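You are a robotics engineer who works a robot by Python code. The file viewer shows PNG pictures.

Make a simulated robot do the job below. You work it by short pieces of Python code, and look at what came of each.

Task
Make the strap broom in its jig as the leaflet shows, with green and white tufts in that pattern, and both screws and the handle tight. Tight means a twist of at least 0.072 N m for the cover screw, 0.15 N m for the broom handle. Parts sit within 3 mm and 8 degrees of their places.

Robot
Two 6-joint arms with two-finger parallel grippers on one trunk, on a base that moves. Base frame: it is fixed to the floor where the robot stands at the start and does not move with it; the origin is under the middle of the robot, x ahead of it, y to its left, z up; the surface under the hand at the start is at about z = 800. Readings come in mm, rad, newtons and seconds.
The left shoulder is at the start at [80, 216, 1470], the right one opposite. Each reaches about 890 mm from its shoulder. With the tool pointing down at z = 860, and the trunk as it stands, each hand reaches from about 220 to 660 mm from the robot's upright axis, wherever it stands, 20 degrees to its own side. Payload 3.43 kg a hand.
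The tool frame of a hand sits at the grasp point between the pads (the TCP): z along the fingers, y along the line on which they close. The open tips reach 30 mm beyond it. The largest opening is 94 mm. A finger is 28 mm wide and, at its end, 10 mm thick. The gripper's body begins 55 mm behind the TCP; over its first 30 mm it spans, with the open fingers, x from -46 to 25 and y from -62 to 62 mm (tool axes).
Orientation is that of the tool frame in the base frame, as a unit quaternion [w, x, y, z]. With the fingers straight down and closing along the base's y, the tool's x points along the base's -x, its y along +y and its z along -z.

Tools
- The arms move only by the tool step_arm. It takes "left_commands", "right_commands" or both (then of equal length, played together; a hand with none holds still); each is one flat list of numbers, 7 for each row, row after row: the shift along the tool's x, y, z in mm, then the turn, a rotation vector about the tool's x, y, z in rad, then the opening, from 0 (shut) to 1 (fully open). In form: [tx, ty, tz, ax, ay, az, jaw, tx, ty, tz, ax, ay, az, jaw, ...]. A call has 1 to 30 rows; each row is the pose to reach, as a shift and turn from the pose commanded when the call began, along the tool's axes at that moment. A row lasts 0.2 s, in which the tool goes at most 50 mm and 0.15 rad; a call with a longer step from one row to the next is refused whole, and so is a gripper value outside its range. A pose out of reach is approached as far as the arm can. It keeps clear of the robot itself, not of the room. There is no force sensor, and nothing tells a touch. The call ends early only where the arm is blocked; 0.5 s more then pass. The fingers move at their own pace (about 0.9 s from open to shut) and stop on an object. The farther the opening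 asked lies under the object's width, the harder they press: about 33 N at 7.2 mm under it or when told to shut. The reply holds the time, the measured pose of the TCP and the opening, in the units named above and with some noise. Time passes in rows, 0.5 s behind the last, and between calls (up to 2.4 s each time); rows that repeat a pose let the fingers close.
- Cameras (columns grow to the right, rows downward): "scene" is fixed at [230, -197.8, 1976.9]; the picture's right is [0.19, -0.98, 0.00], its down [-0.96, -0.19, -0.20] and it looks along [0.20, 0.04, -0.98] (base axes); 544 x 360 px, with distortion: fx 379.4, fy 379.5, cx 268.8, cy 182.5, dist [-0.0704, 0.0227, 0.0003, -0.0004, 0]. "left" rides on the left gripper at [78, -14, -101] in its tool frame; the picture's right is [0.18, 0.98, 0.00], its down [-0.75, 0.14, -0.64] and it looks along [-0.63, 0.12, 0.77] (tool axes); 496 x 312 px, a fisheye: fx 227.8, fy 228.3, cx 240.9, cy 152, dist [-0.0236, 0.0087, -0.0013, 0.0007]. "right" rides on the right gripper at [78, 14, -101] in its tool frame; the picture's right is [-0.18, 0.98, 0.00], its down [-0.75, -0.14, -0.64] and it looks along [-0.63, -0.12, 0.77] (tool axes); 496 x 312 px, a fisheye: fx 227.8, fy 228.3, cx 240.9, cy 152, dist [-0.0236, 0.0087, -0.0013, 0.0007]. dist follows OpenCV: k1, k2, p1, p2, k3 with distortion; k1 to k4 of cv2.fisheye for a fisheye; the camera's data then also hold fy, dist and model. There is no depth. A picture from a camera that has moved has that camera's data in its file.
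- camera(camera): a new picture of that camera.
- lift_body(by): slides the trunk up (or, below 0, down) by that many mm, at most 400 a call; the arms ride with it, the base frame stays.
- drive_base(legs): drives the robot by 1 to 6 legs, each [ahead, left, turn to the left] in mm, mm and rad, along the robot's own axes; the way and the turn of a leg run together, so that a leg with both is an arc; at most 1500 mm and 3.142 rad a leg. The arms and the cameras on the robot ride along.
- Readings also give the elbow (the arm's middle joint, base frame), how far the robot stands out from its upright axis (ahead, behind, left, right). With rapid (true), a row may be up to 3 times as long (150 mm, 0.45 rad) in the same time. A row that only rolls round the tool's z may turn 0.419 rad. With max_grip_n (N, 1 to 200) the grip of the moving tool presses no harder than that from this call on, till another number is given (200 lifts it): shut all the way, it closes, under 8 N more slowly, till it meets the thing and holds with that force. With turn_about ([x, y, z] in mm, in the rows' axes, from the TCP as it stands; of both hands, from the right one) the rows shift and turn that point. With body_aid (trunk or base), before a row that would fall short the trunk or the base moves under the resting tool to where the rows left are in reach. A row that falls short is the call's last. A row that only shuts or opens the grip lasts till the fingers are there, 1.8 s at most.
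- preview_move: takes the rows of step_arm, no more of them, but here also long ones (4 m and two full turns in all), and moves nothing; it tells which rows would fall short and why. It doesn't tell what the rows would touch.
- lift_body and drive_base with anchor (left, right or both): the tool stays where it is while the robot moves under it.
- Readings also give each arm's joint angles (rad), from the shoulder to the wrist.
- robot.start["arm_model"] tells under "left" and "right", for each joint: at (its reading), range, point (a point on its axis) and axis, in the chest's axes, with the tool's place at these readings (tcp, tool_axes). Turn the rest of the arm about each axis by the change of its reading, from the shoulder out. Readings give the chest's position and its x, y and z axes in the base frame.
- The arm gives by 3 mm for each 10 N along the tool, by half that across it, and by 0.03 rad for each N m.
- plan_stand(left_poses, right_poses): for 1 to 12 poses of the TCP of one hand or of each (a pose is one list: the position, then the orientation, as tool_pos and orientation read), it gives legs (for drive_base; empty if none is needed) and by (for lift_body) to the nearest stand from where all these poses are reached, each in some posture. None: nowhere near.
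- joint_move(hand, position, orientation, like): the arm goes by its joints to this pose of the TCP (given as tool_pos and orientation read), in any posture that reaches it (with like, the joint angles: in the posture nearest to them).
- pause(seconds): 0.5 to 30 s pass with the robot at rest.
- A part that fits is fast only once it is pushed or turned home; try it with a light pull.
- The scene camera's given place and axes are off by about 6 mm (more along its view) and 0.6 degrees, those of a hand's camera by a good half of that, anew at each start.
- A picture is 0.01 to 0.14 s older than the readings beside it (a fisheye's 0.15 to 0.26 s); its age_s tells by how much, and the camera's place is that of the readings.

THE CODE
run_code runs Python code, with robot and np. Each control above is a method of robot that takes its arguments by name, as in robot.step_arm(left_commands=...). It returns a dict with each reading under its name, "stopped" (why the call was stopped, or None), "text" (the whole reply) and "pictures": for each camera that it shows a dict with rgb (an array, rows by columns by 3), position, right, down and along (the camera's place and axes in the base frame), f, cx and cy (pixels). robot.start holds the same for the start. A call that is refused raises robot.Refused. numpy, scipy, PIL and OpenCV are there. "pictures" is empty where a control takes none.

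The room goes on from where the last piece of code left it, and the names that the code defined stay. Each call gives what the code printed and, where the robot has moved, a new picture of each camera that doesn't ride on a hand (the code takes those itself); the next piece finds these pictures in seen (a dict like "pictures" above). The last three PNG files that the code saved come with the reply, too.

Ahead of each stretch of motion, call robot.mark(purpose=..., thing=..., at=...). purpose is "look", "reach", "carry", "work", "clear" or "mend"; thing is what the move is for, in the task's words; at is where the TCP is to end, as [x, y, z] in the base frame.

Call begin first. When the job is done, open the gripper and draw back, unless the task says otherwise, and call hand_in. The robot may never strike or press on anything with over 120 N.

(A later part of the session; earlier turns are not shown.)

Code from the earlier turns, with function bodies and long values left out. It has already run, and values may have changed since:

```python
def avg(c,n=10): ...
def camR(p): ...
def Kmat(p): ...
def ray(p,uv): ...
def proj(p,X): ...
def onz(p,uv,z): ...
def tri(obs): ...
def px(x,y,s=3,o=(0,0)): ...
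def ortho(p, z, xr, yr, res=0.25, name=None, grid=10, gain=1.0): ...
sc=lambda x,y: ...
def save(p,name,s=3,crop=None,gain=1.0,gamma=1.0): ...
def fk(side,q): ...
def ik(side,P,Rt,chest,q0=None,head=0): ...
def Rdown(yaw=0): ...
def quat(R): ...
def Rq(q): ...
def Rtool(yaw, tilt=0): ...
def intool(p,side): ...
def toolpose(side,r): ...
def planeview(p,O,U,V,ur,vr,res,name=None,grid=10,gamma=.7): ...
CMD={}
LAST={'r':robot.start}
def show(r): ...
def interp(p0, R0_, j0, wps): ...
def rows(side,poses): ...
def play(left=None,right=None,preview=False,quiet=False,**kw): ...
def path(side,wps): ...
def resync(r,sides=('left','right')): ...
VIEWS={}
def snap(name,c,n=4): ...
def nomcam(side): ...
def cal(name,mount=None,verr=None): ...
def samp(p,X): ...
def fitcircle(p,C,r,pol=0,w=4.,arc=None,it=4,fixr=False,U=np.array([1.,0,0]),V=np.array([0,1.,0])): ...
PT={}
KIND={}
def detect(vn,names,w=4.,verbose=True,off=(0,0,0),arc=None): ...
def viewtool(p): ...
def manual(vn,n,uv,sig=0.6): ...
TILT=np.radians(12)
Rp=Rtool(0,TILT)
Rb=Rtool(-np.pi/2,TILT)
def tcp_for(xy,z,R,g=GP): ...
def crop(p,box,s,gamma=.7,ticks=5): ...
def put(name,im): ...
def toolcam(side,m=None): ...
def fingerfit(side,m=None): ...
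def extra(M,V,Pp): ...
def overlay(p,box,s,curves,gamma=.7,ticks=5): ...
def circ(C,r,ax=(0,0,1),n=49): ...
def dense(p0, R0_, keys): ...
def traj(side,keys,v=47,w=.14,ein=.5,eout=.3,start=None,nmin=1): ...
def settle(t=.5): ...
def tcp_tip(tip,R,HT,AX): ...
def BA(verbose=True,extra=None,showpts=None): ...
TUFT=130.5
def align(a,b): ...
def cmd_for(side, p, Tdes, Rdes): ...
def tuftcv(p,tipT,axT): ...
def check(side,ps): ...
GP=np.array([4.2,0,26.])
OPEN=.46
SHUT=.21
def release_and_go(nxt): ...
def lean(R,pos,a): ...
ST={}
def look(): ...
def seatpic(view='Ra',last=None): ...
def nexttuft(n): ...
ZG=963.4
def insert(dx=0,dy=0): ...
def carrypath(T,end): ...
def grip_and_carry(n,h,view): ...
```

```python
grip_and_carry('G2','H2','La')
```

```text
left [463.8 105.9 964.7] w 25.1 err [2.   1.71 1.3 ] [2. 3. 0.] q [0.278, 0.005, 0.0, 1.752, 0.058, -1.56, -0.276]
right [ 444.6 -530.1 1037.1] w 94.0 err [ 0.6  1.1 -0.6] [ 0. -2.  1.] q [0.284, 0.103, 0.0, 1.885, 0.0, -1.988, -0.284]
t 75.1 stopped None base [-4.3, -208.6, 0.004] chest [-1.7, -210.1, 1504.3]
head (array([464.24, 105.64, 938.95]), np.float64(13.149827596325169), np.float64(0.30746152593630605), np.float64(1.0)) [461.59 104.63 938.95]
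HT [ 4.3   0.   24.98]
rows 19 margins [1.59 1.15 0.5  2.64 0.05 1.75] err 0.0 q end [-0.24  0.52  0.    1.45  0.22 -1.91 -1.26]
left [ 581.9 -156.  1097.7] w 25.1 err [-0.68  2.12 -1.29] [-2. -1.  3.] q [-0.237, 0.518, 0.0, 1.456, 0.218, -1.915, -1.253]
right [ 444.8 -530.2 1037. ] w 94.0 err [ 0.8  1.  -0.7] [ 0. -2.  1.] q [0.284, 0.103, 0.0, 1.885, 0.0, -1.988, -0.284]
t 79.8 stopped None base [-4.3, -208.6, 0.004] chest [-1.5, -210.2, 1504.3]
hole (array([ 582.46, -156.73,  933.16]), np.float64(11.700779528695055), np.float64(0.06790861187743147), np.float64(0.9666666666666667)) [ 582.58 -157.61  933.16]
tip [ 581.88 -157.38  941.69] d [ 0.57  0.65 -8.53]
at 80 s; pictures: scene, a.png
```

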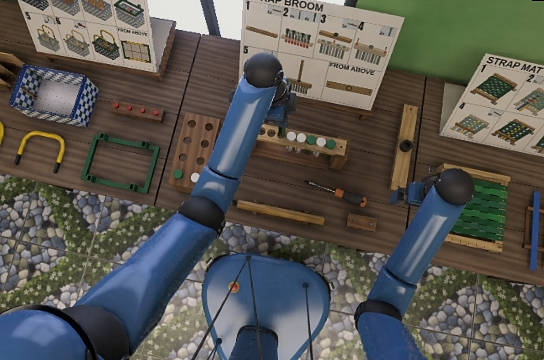

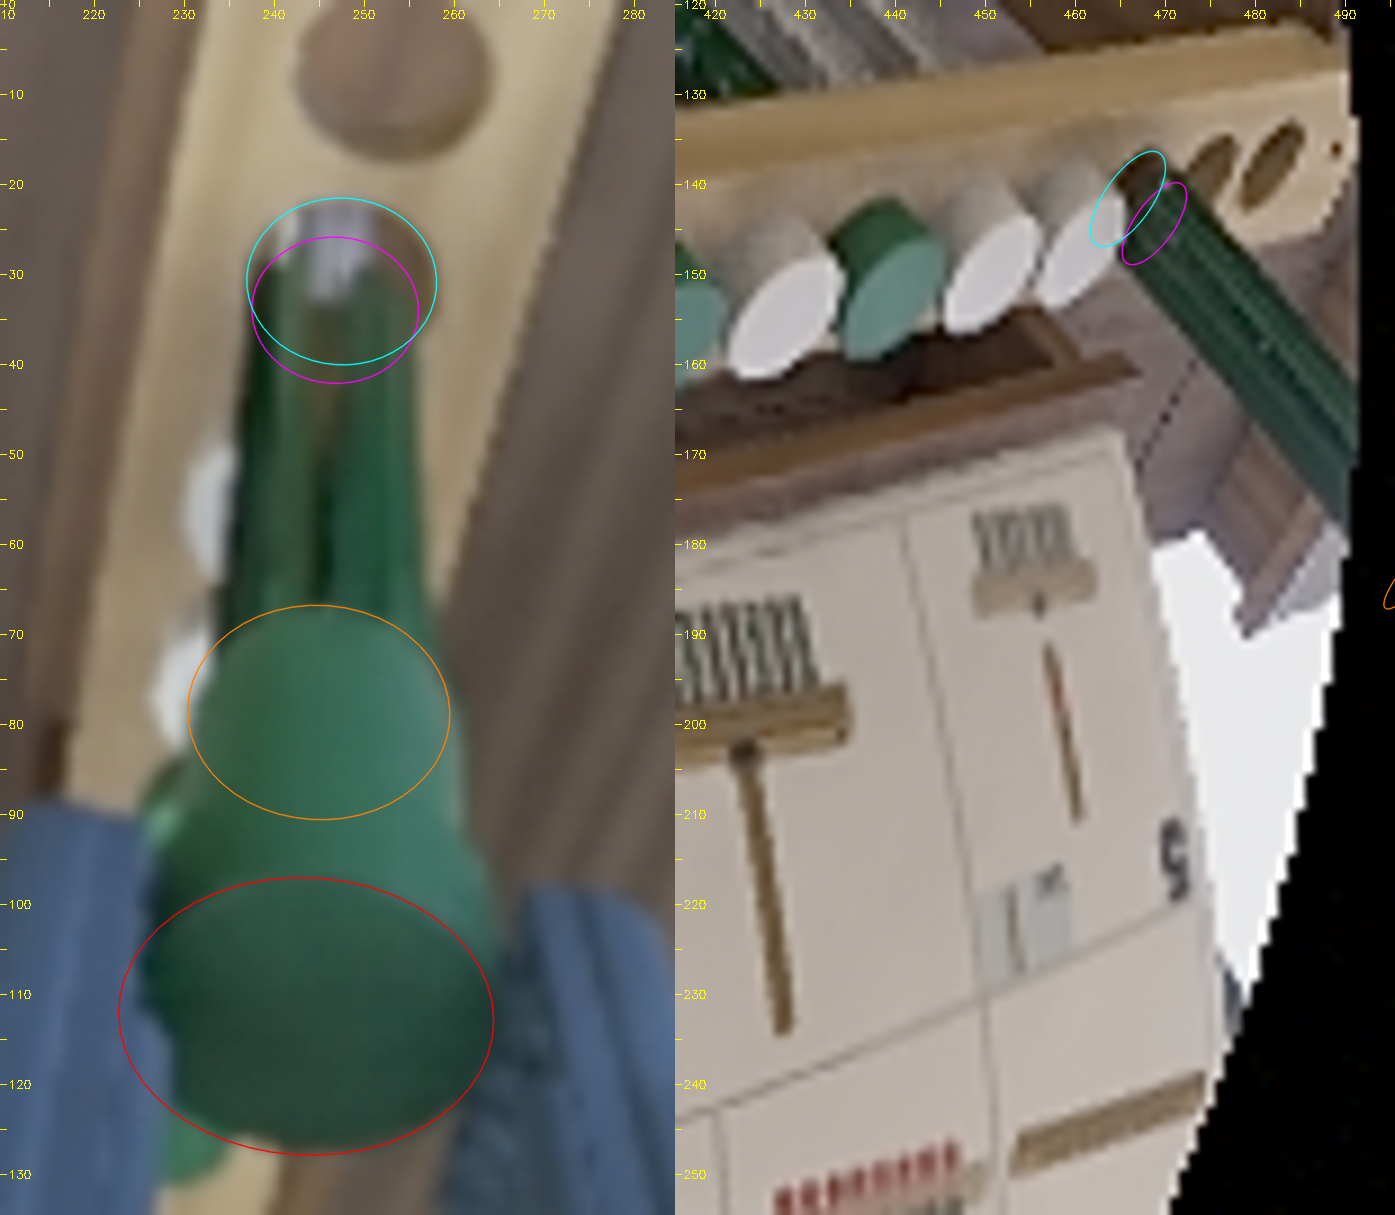

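```python
insert(.2,.4); nexttuft('W3')
```

```text
entry z err 1.2 25.1
left [ 584.  -156.1  970.6] w 25.1 err [0.64 0.97 0.23] [-5. -1.  3.] q [-0.234, 0.485, 0.0, 1.107, 0.208, -1.541, -1.337]
right [ 444.8 -530.3 1037. ] w 94.0 err [ 0.8  0.9 -0.7] [ 0. -2. -1.] q [0.284, 0.103, 0.0, 1.885, 0.0, -1.988, -0.284]
t 82.4 stopped None base [-4.2, -208.6, 0.004] chest [-1.4, -210.4, 1504.3]
rows 14 margins [1.63 0.98 0.54 2.66 0.29 1.68] err 0.0 q end [ 0.15 -0.17  0.    1.98  0.03 -1.61 -0.15]
left [407.1  54.1 983.3] w 43.3 err [-1.84  2.34  0.9 ] [-2.  1. -2.] q [0.162, -0.171, 0.0, 1.99, 0.037, -1.613, -0.161]
right [ 444.9 -530.  1037. ] w 94.0 err [ 0.9  1.2 -0.7] [ 0. -2.  1.] q [0.284, 0.103, 0.0, 1.885, 0.0, -1.988, -0.284]
t 86.5 stopped None base [-4.2, -208.6, 0.004] chest [-1.4, -210.0, 1504.3]
at 86 s; pictures: scene, b.png
```

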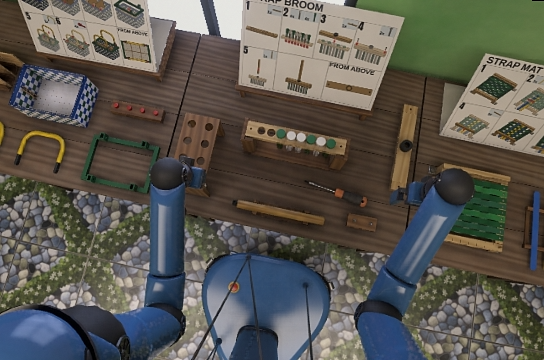

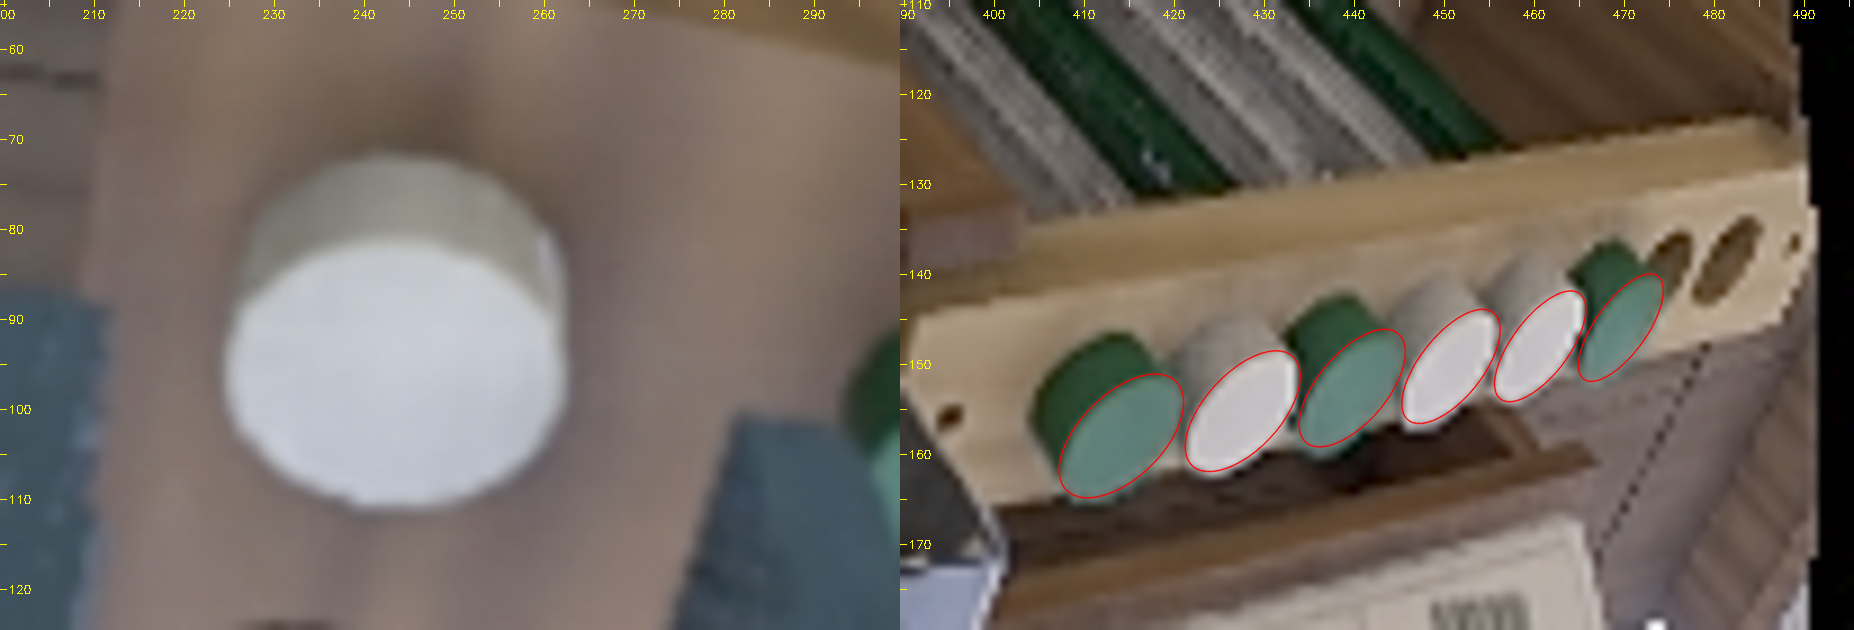

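```python
ZG=962.8
grip_and_carry('W3','H1','La')
```

```text
left [407.7  54.4 963. ] w 25.3 err [-1.95  2.4   0.2 ] [-2.  1. -2.] q [0.162, -0.175, 0.0, 1.93, 0.037, -1.552, -0.164]
right [ 444.6 -530.  1037.2] w 94.0 err [ 0.6  1.2 -0.5] [ 0. -2.  1.] q [0.284, 0.103, 0.0, 1.885, 0.0, -1.988, -0.284]
t 88.0 stopped None base [-4.3, -208.6, 0.004] chest [-1.8, -210.0, 1504.3]
head (array([411.03,  55.12, 938.95]), np.float64(13.150003060509034), np.float64(0.19564221381757818), np.float64(1.0)) [409.56  53.39 938.95]
HT [ 1.82  0.   24.16]
rows 19 margins [1.69 0.98 0.32 2.64 0.04 1.69] err 0.0 q end [-0.18  0.5   0.    1.48  0.22 -1.93 -1.31]
left [ 582.4 -127.9 1097.7] w 25.3 err [-0.35 -1.01  0.02] [-5.  1. -0.] q [-0.18, 0.503, 0.0, 1.482, 0.225, -1.937, -1.307]
right [ 444.9 -530.1 1037. ] w 94.0 err [ 0.9  1.1 -0.7] [ 0. -2.  1.] q [0.284, 0.103, 0.0, 1.885, 0.0, -1.988, -0.284]
t 92.8 stopped None base [-4.3, -208.6, 0.004] chest [-1.3, -210.2, 1504.3]
hole (array([ 584.37, -129.16,  933.17]), np.float64(11.701061734411196), np.float64(0.13556472479122839), np.float64(1.0)) [ 582.75 -128.64  933.17]
tip [ 582.16 -131.76  943.17] d [  2.2   2.6 -10. ]
at 93 s; pictures: scene, a.png
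```

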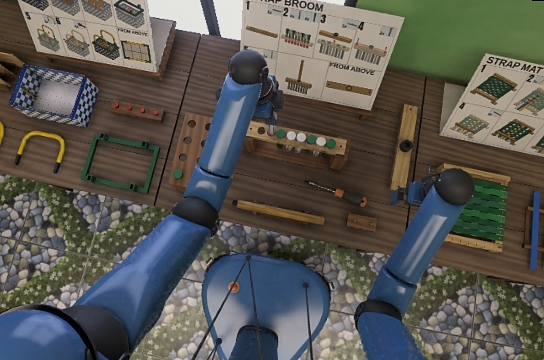

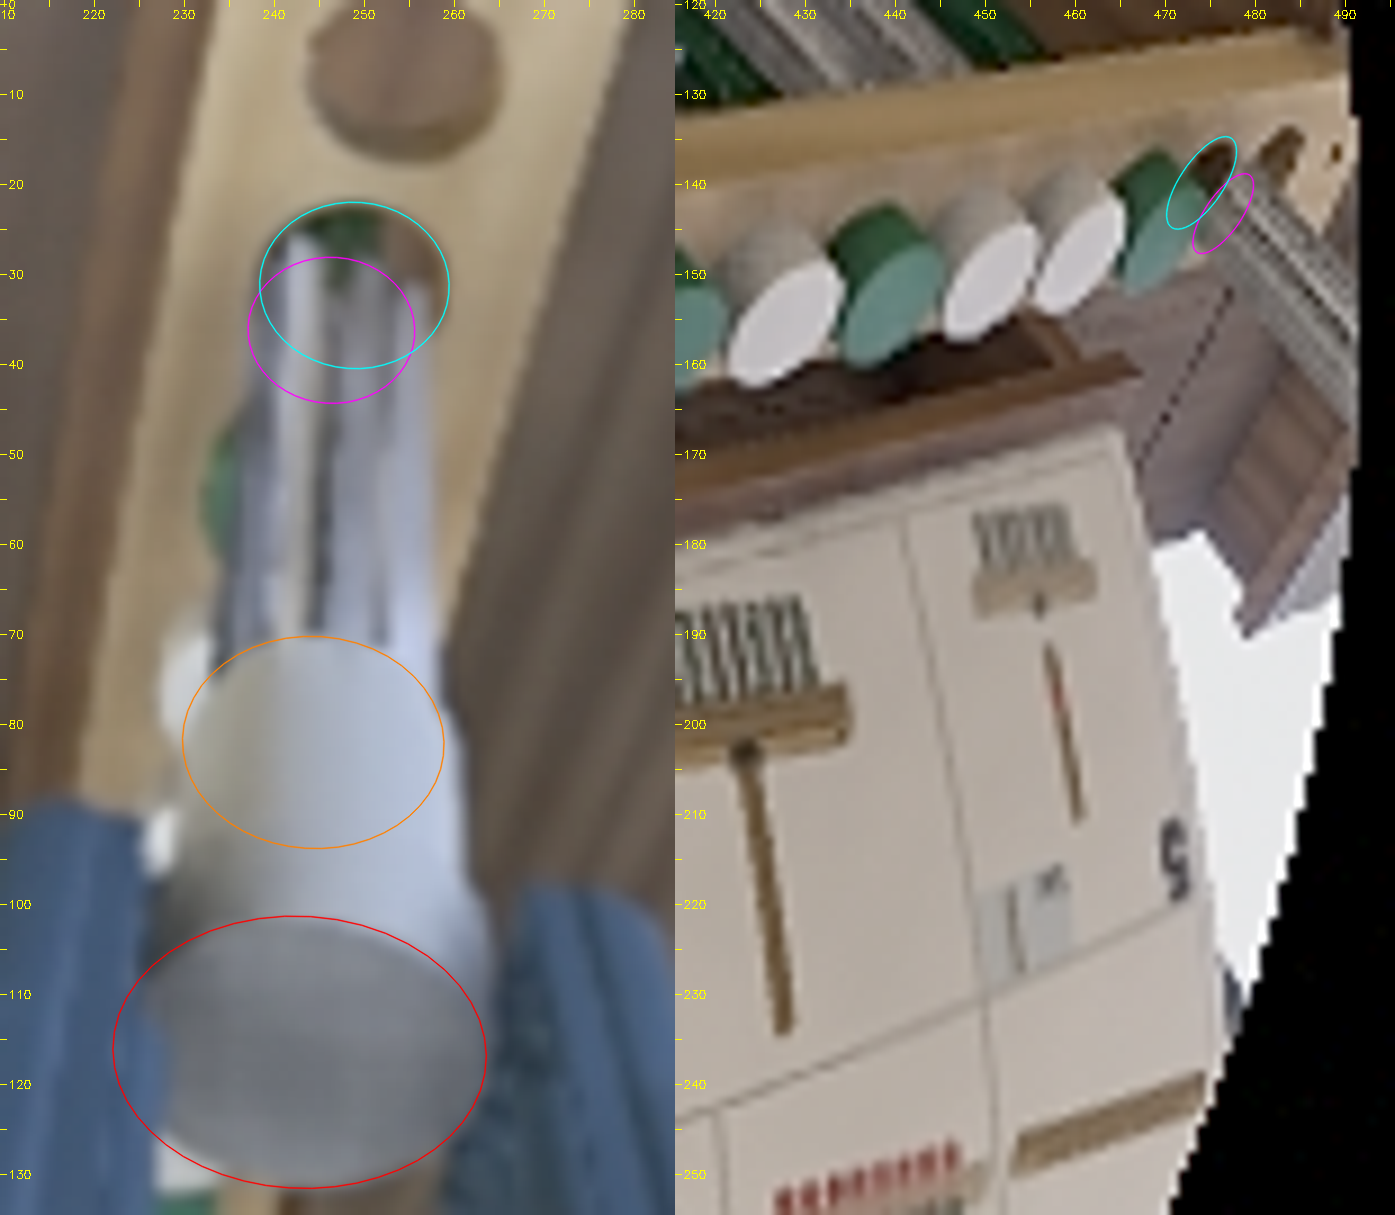

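```python
insert(-1.1,-1.0); nexttuft('G3')
```

```text
entry z err -0.4 25.3
left [ 582.8 -124.8  968.6] w 25.3 err [-1.05  0.49 -0.3 ] [1. 2. 3.] q [-0.178, 0.466, 0.0, 1.134, 0.206, -1.567, -1.393]
right [ 444.8 -530.  1037.1] w 94.0 err [ 0.8  1.2 -0.6] [ 0. -2.  1.] q [0.284, 0.103, 0.0, 1.885, 0.0, -1.988, -0.284]
t 95.4 stopped None base [-4.3, -208.6, 0.004] chest [-1.6, -210.0, 1504.3]
rows 14 margins [1.55 1.02 0.58 2.66 0.28 1.62] err 0.0 q end [ 0.32 -0.13  0.    1.95  0.07 -1.62 -0.32]
left [408.6 105.2 980.1] w 43.2 err [-1.7   0.83 -1.7 ] [ 2.  1. -2.] q [0.328, -0.133, 0.0, 1.946, 0.068, -1.614, -0.325]
right [ 444.8 -530.1 1037. ] w 94.0 err [ 0.8  1.1 -0.7] [ 0. -2.  1.] q [0.284, 0.103, 0.0, 1.885, 0.0, -1.988, -0.284]
t 99.5 stopped None base [-4.3, -208.6, 0.004] chest [-1.5, -210.2, 1504.3]
at 99 s; pictures: scene, b.png
```

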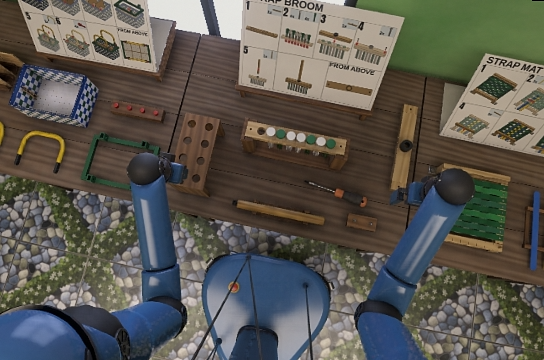

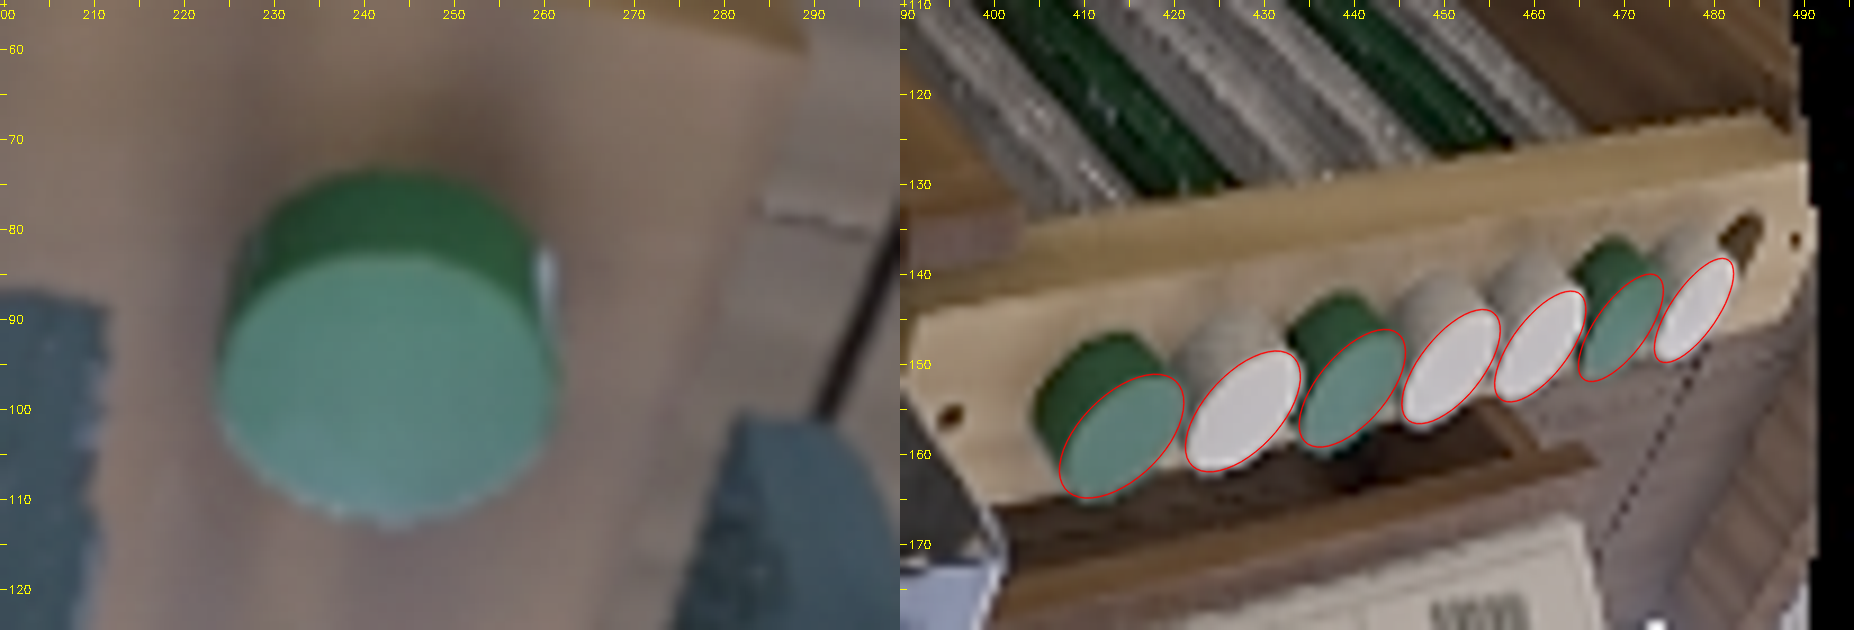

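```python
ZG=963.6
grip_and_carry('G3','H0','La')
```

```text
left [409.5 105.8 961.9] w 25.1 err [-1.16  1.33 -1.7 ] [ 2.  1. -2.] q [0.326, -0.133, 0.0, 1.89, 0.066, -1.559, -0.326]
right [ 444.6 -530.  1037.1] w 94.0 err [ 0.6  1.2 -0.6] [ 0. -2.  1.] q [0.284, 0.103, 0.0, 1.885, 0.0, -1.988, -0.284]
t 101.1 stopped None base [-4.3, -208.6, 0.004] chest [-1.8, -210.1, 1504.3]
head (array([410.25, 106.61, 938.95]), np.float64(13.150010385674905), np.float64(0.21105018637823214), np.float64(1.0)) [410.44 104.56 938.95]
HT [ 4.    0.   22.63]
rows 19 margins [1.55 1.02 0.35 2.63 0.03 1.64] err 0.0 q end [-0.13  0.49  0.    1.49  0.22 -1.95 -1.36]
left [ 582.3  -98.4 1094.2] w 25.1 err [-0.61  1.98 -2.45] [-2. -4.  0.] q [-0.127, 0.49, 0.0, 1.496, 0.227, -1.95, -1.361]
right [ 444.8 -530.1 1037. ] w 94.0 err [ 0.8  1.1 -0.7] [ 0. -2.  1.] q [0.284, 0.103, 0.0, 1.885, 0.0, -1.988, -0.284]
t 105.9 stopped None base [-4.3, -208.6, 0.004] chest [-1.5, -210.1, 1504.3]
hole (array([583.55, -97.59, 933.18]), np.float64(11.70073452121394), np.float64(0.11153500341344369), np.float64(1.0)) [582.91 -99.67 933.18]
tip [582.67 -99.7  940.77] d [ 0.88  2.12 -7.59]
at 106 s; pictures: scene, a.png
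```

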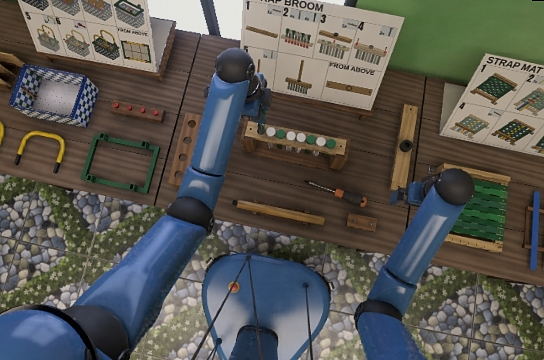

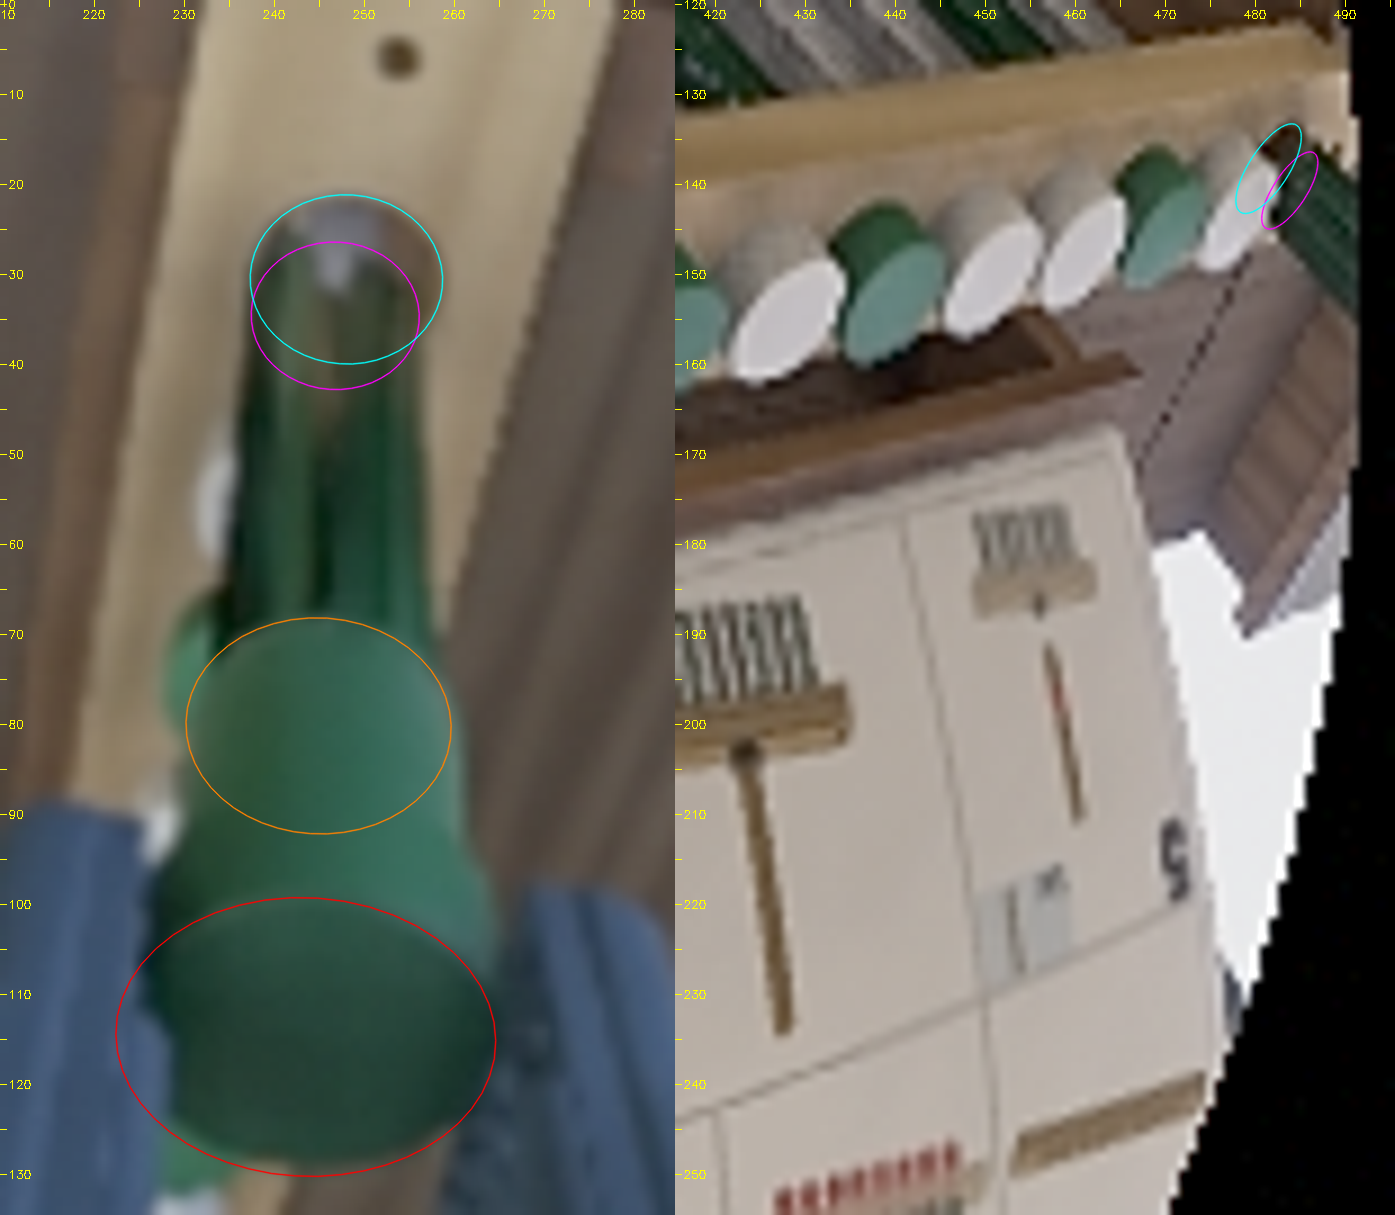

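```python
insert(0,-.6)
snap('Sc','scene',8); snap('Rc','right',6)
q=cal('Rc'); s=cal('Sc')
put('a.png',crop(VIEWS['Rc'],(215,75,285,195),10))
ortho(s,820,(490,830),(-610,-490),0.3,'b.png',20,1.2)
print(PT['cn'],PT['cf'],np.linalg.norm(PT['cn']-PT['cf']),np.linalg.norm(PT['SL']-PT['SR']))
```

```text
entry z err -0.4 25.1
left [584.5 -97.5 967.5] w 25.1 err [ 0.71  1.36 -0.31] [-5. -1.  0.] q [-0.124, 0.454, 0.0, 1.15, 0.211, -1.58, -1.449]
right [ 444.7 -529.9 1037.2] w 94.0 err [ 0.7  1.3 -0.5] [ 0. -2.  1.] q [0.284, 0.103, 0.0, 1.885, 0.0, -1.988, -0.284]
t 108.3 stopped None base [-4.3, -208.6, 0.004] chest [-1.6, -209.9, 1504.3]
[ 528.01 -545.67  819.93] [ 792.18 -552.48  819.93] 264.2543808330219 263.69023654949086
at 108 s; pictures: scene, a.png, b.png
```

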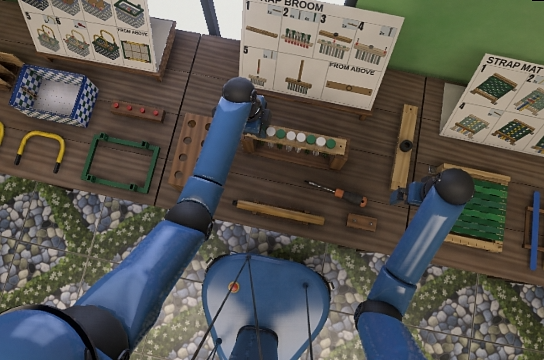

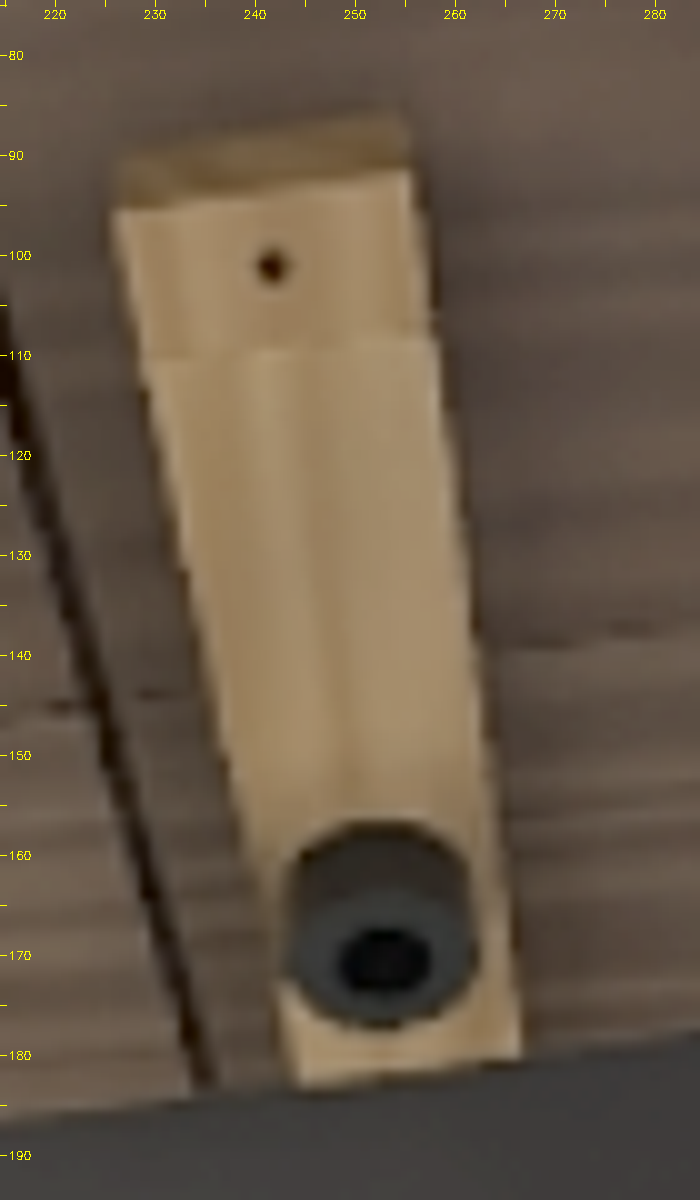

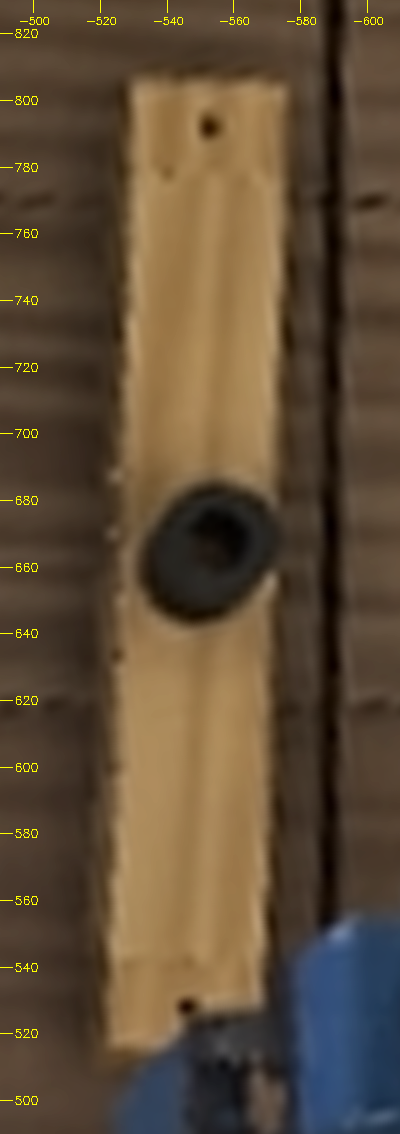

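```python
cc=(PT['cn']+PT['cf'])/2; cyaw=np.arctan2(*(PT['cf']-PT['cn'])[[1,0]]); print(cc,np.degrees(cyaw))
q=cal('Rc'); print('socket',tri([(q,(252.9,170.5)),(cal('Sc'),(406.4,144.7))]))
d=ray(q,(254.8,86.3))[0]; top=onz(q,(255.6,91.5),819.9)[0]; print(top,q['position']+d*(top[0]-q['position'][0])/d[0])
CT=np.radians(20); Rc0=Rtool(cyaw,CT); GC=np.array([4,0,22.])
pre=tcp_for(cc,838+52+75,Rc0,GC)
T,R=CMD['left']
robot.mark(purpose='clear',thing='green tuft',at=[590,85,1000])
play(left=[(T,R,OPEN)],quiet=True)
pl=traj('left',[(T+[0,0,40],R,OPEN,25),([590,85,1003],Rdown(-.35),OPEN)])
pr=traj('right',[(pre,Rc0,.76)],nmin=len(pl))
assert check('left',pl) and check('right',pr)
robot.mark(purpose='reach',thing='cover',at=list(tcp_for(cc,838,Rc0,GC)))
r=play(left=pl,right=pr)
r=robot.lift_body(by=-75,anchor='left'); CMD['right'][0]=CMD['right'][0]+[0,0,-75]; show(r); r=settle()
CH=np.array(r['chest position'])
snap('Rd','right',4); snap('Ld','left',4); snap('Sd','scene',8)
save(VIEWS['Rd'],'a.png',3,gamma=.7); save(VIEWS['Ld'],'b.png',3,gamma=.7)
```

```text
[ 660.09 -549.08  819.93] -1.4763982786406546
socket (array([ 659.22, -547.95,  841.24]), array([0.13, 0.08]))
[ 515.64 -521.11  819.9 ] [ 515.64 -521.34  799.62]
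rows 11 margins [1.72 1.58 1.19 2.65 0.29 1.57] err 0.0 q end [ 0.15  0.47  0.    1.24 -0.   -1.71 -0.5 ]
rows 11 margins [1.58 1.27 0.72 2.79 0.06 2.72] err 0.0 q end [ 0.24  0.5   0.    1.04  0.08 -1.2  -0.23]
left [ 588.    86.3 1003. ] w 43.4 err [-2.   1.3  0. ] [-4. -1. -2.] q [0.152, 0.475, 0.0, 1.243, 0.003, -1.716, -0.51]
right [ 656.  -548.6  964.1] w 71.0 err [-0.33  0.38 -0.9 ] [ 1.  3. -1.] q [0.241, 0.499, 0.0, 1.044, 0.079, -1.204, -0.225]
t 111.7 stopped None base [-4.3, -208.6, 0.004] chest [-1.5, -210.0, 1504.3]
left [ 589.1   86.3 1004.4] w 43.4 err [-0.9  1.3  1.4] [-4. -1.  4.] q [0.152, 0.506, 0.0, 1.422, 0.003, -1.927, -0.501]
right [ 656.1 -546.8  889.4] w 71.0 err [-0.23  2.18 -0.6 ] [ 1.  1. -1.] q [0.241, 0.499, 0.0, 1.033, 0.079, -1.196, -0.225]
t 113.4 stopped None base [-4.2, -208.6, 0.004] chest [-2.5, -209.8, 1431.4]
left [ 588.9   86.3 1003.9] w 43.4 err [-1.1  1.3  0.9] [-4. -1.  4.] q [0.152, 0.506, 0.0, 1.421, 0.003, -1.927, -0.501]
right [ 655.8 -546.7  889. ] w 71.0 err [-0.53  2.28 -1.  ] [ 1.  3. -1.] q [0.241, 0.499, 0.0, 1.033, 0.079, -1.194, -0.227]
t 113.9 stopped None base [-4.3, -208.6, 0.004] chest [-2.5, -209.8, 1431.4]
at 114 s; pictures: scene, a.png, b.png
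```

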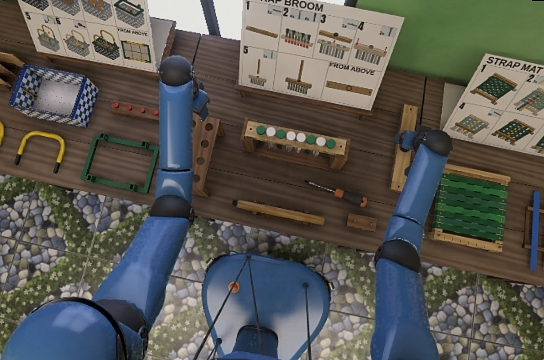

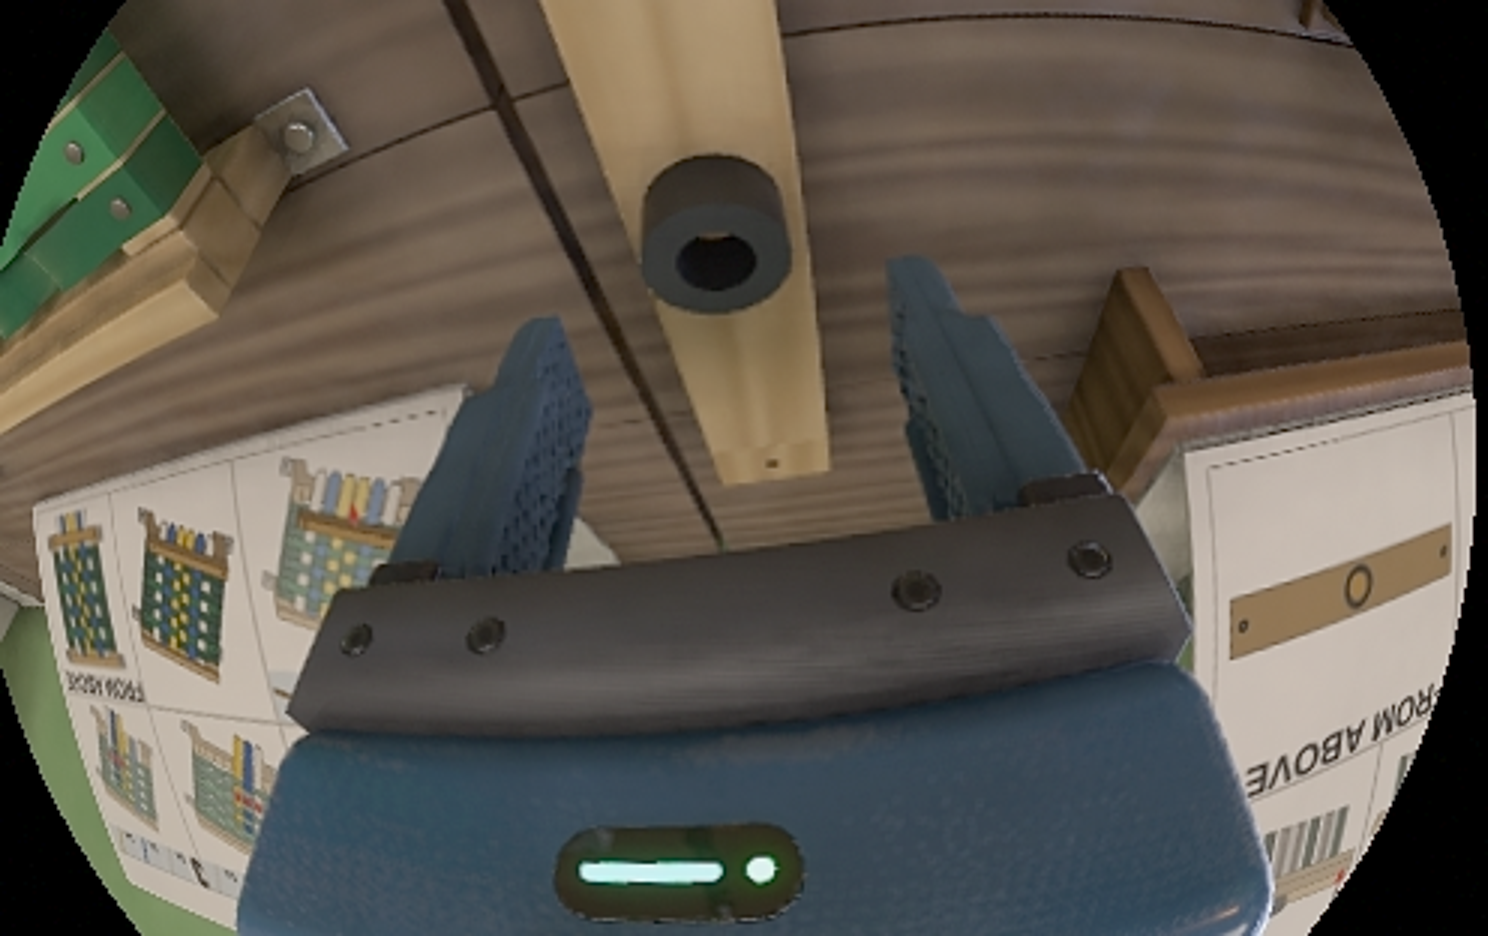

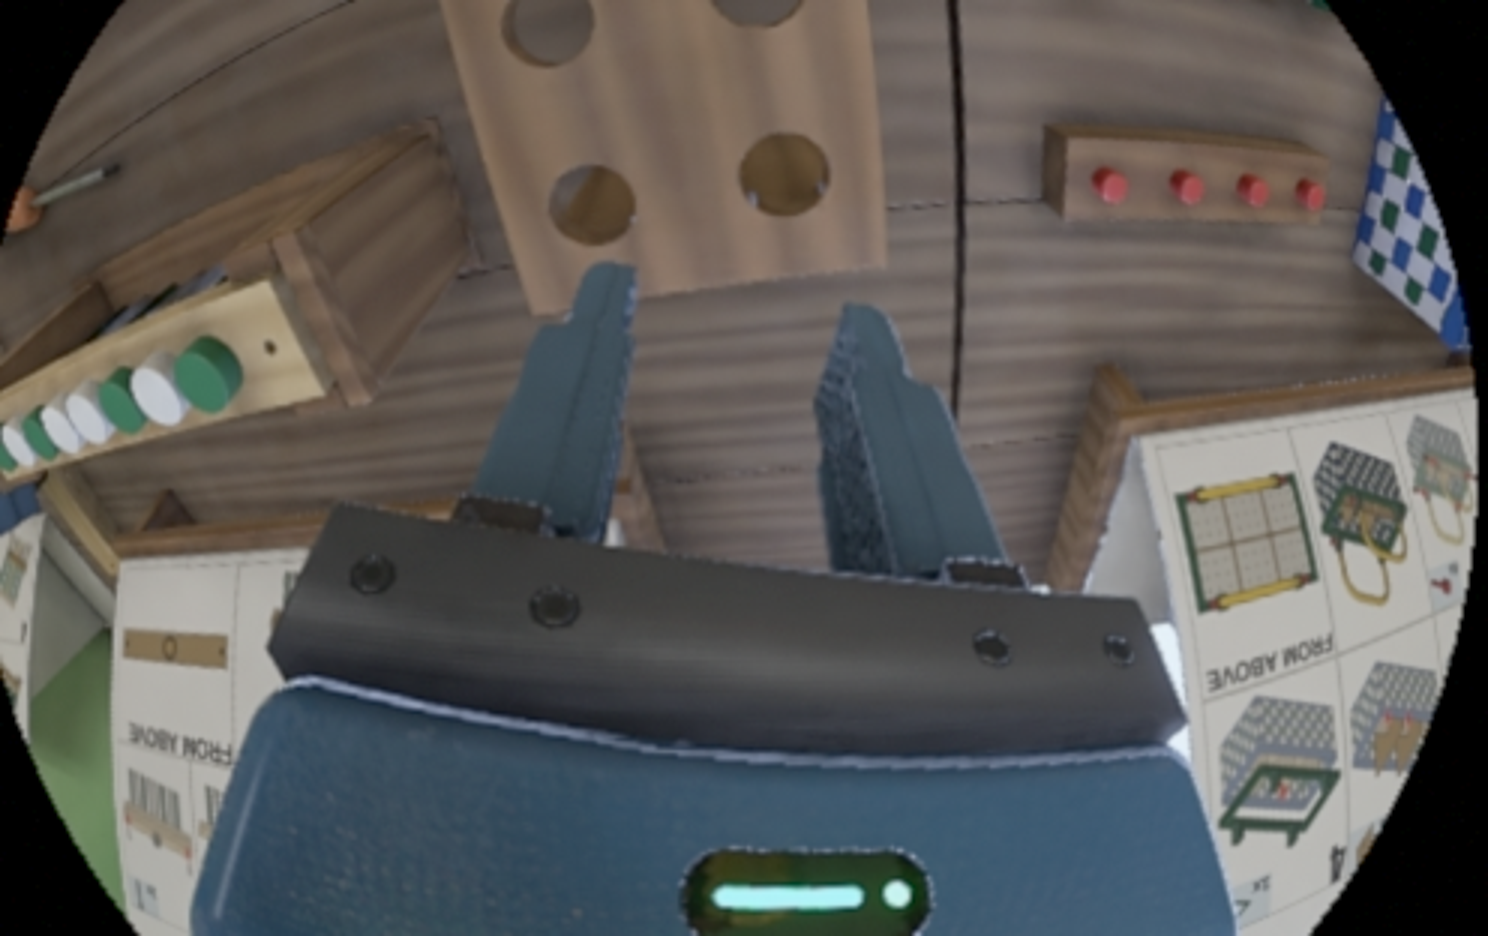

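```python
put('a.png',crop(VIEWS['Rd'],(165,45,325,170),10))
put('b.png',crop(VIEWS['Rc'],(150,70,340,150),8))
```

```text
at 114 s; pictures: a.png, b.png
```

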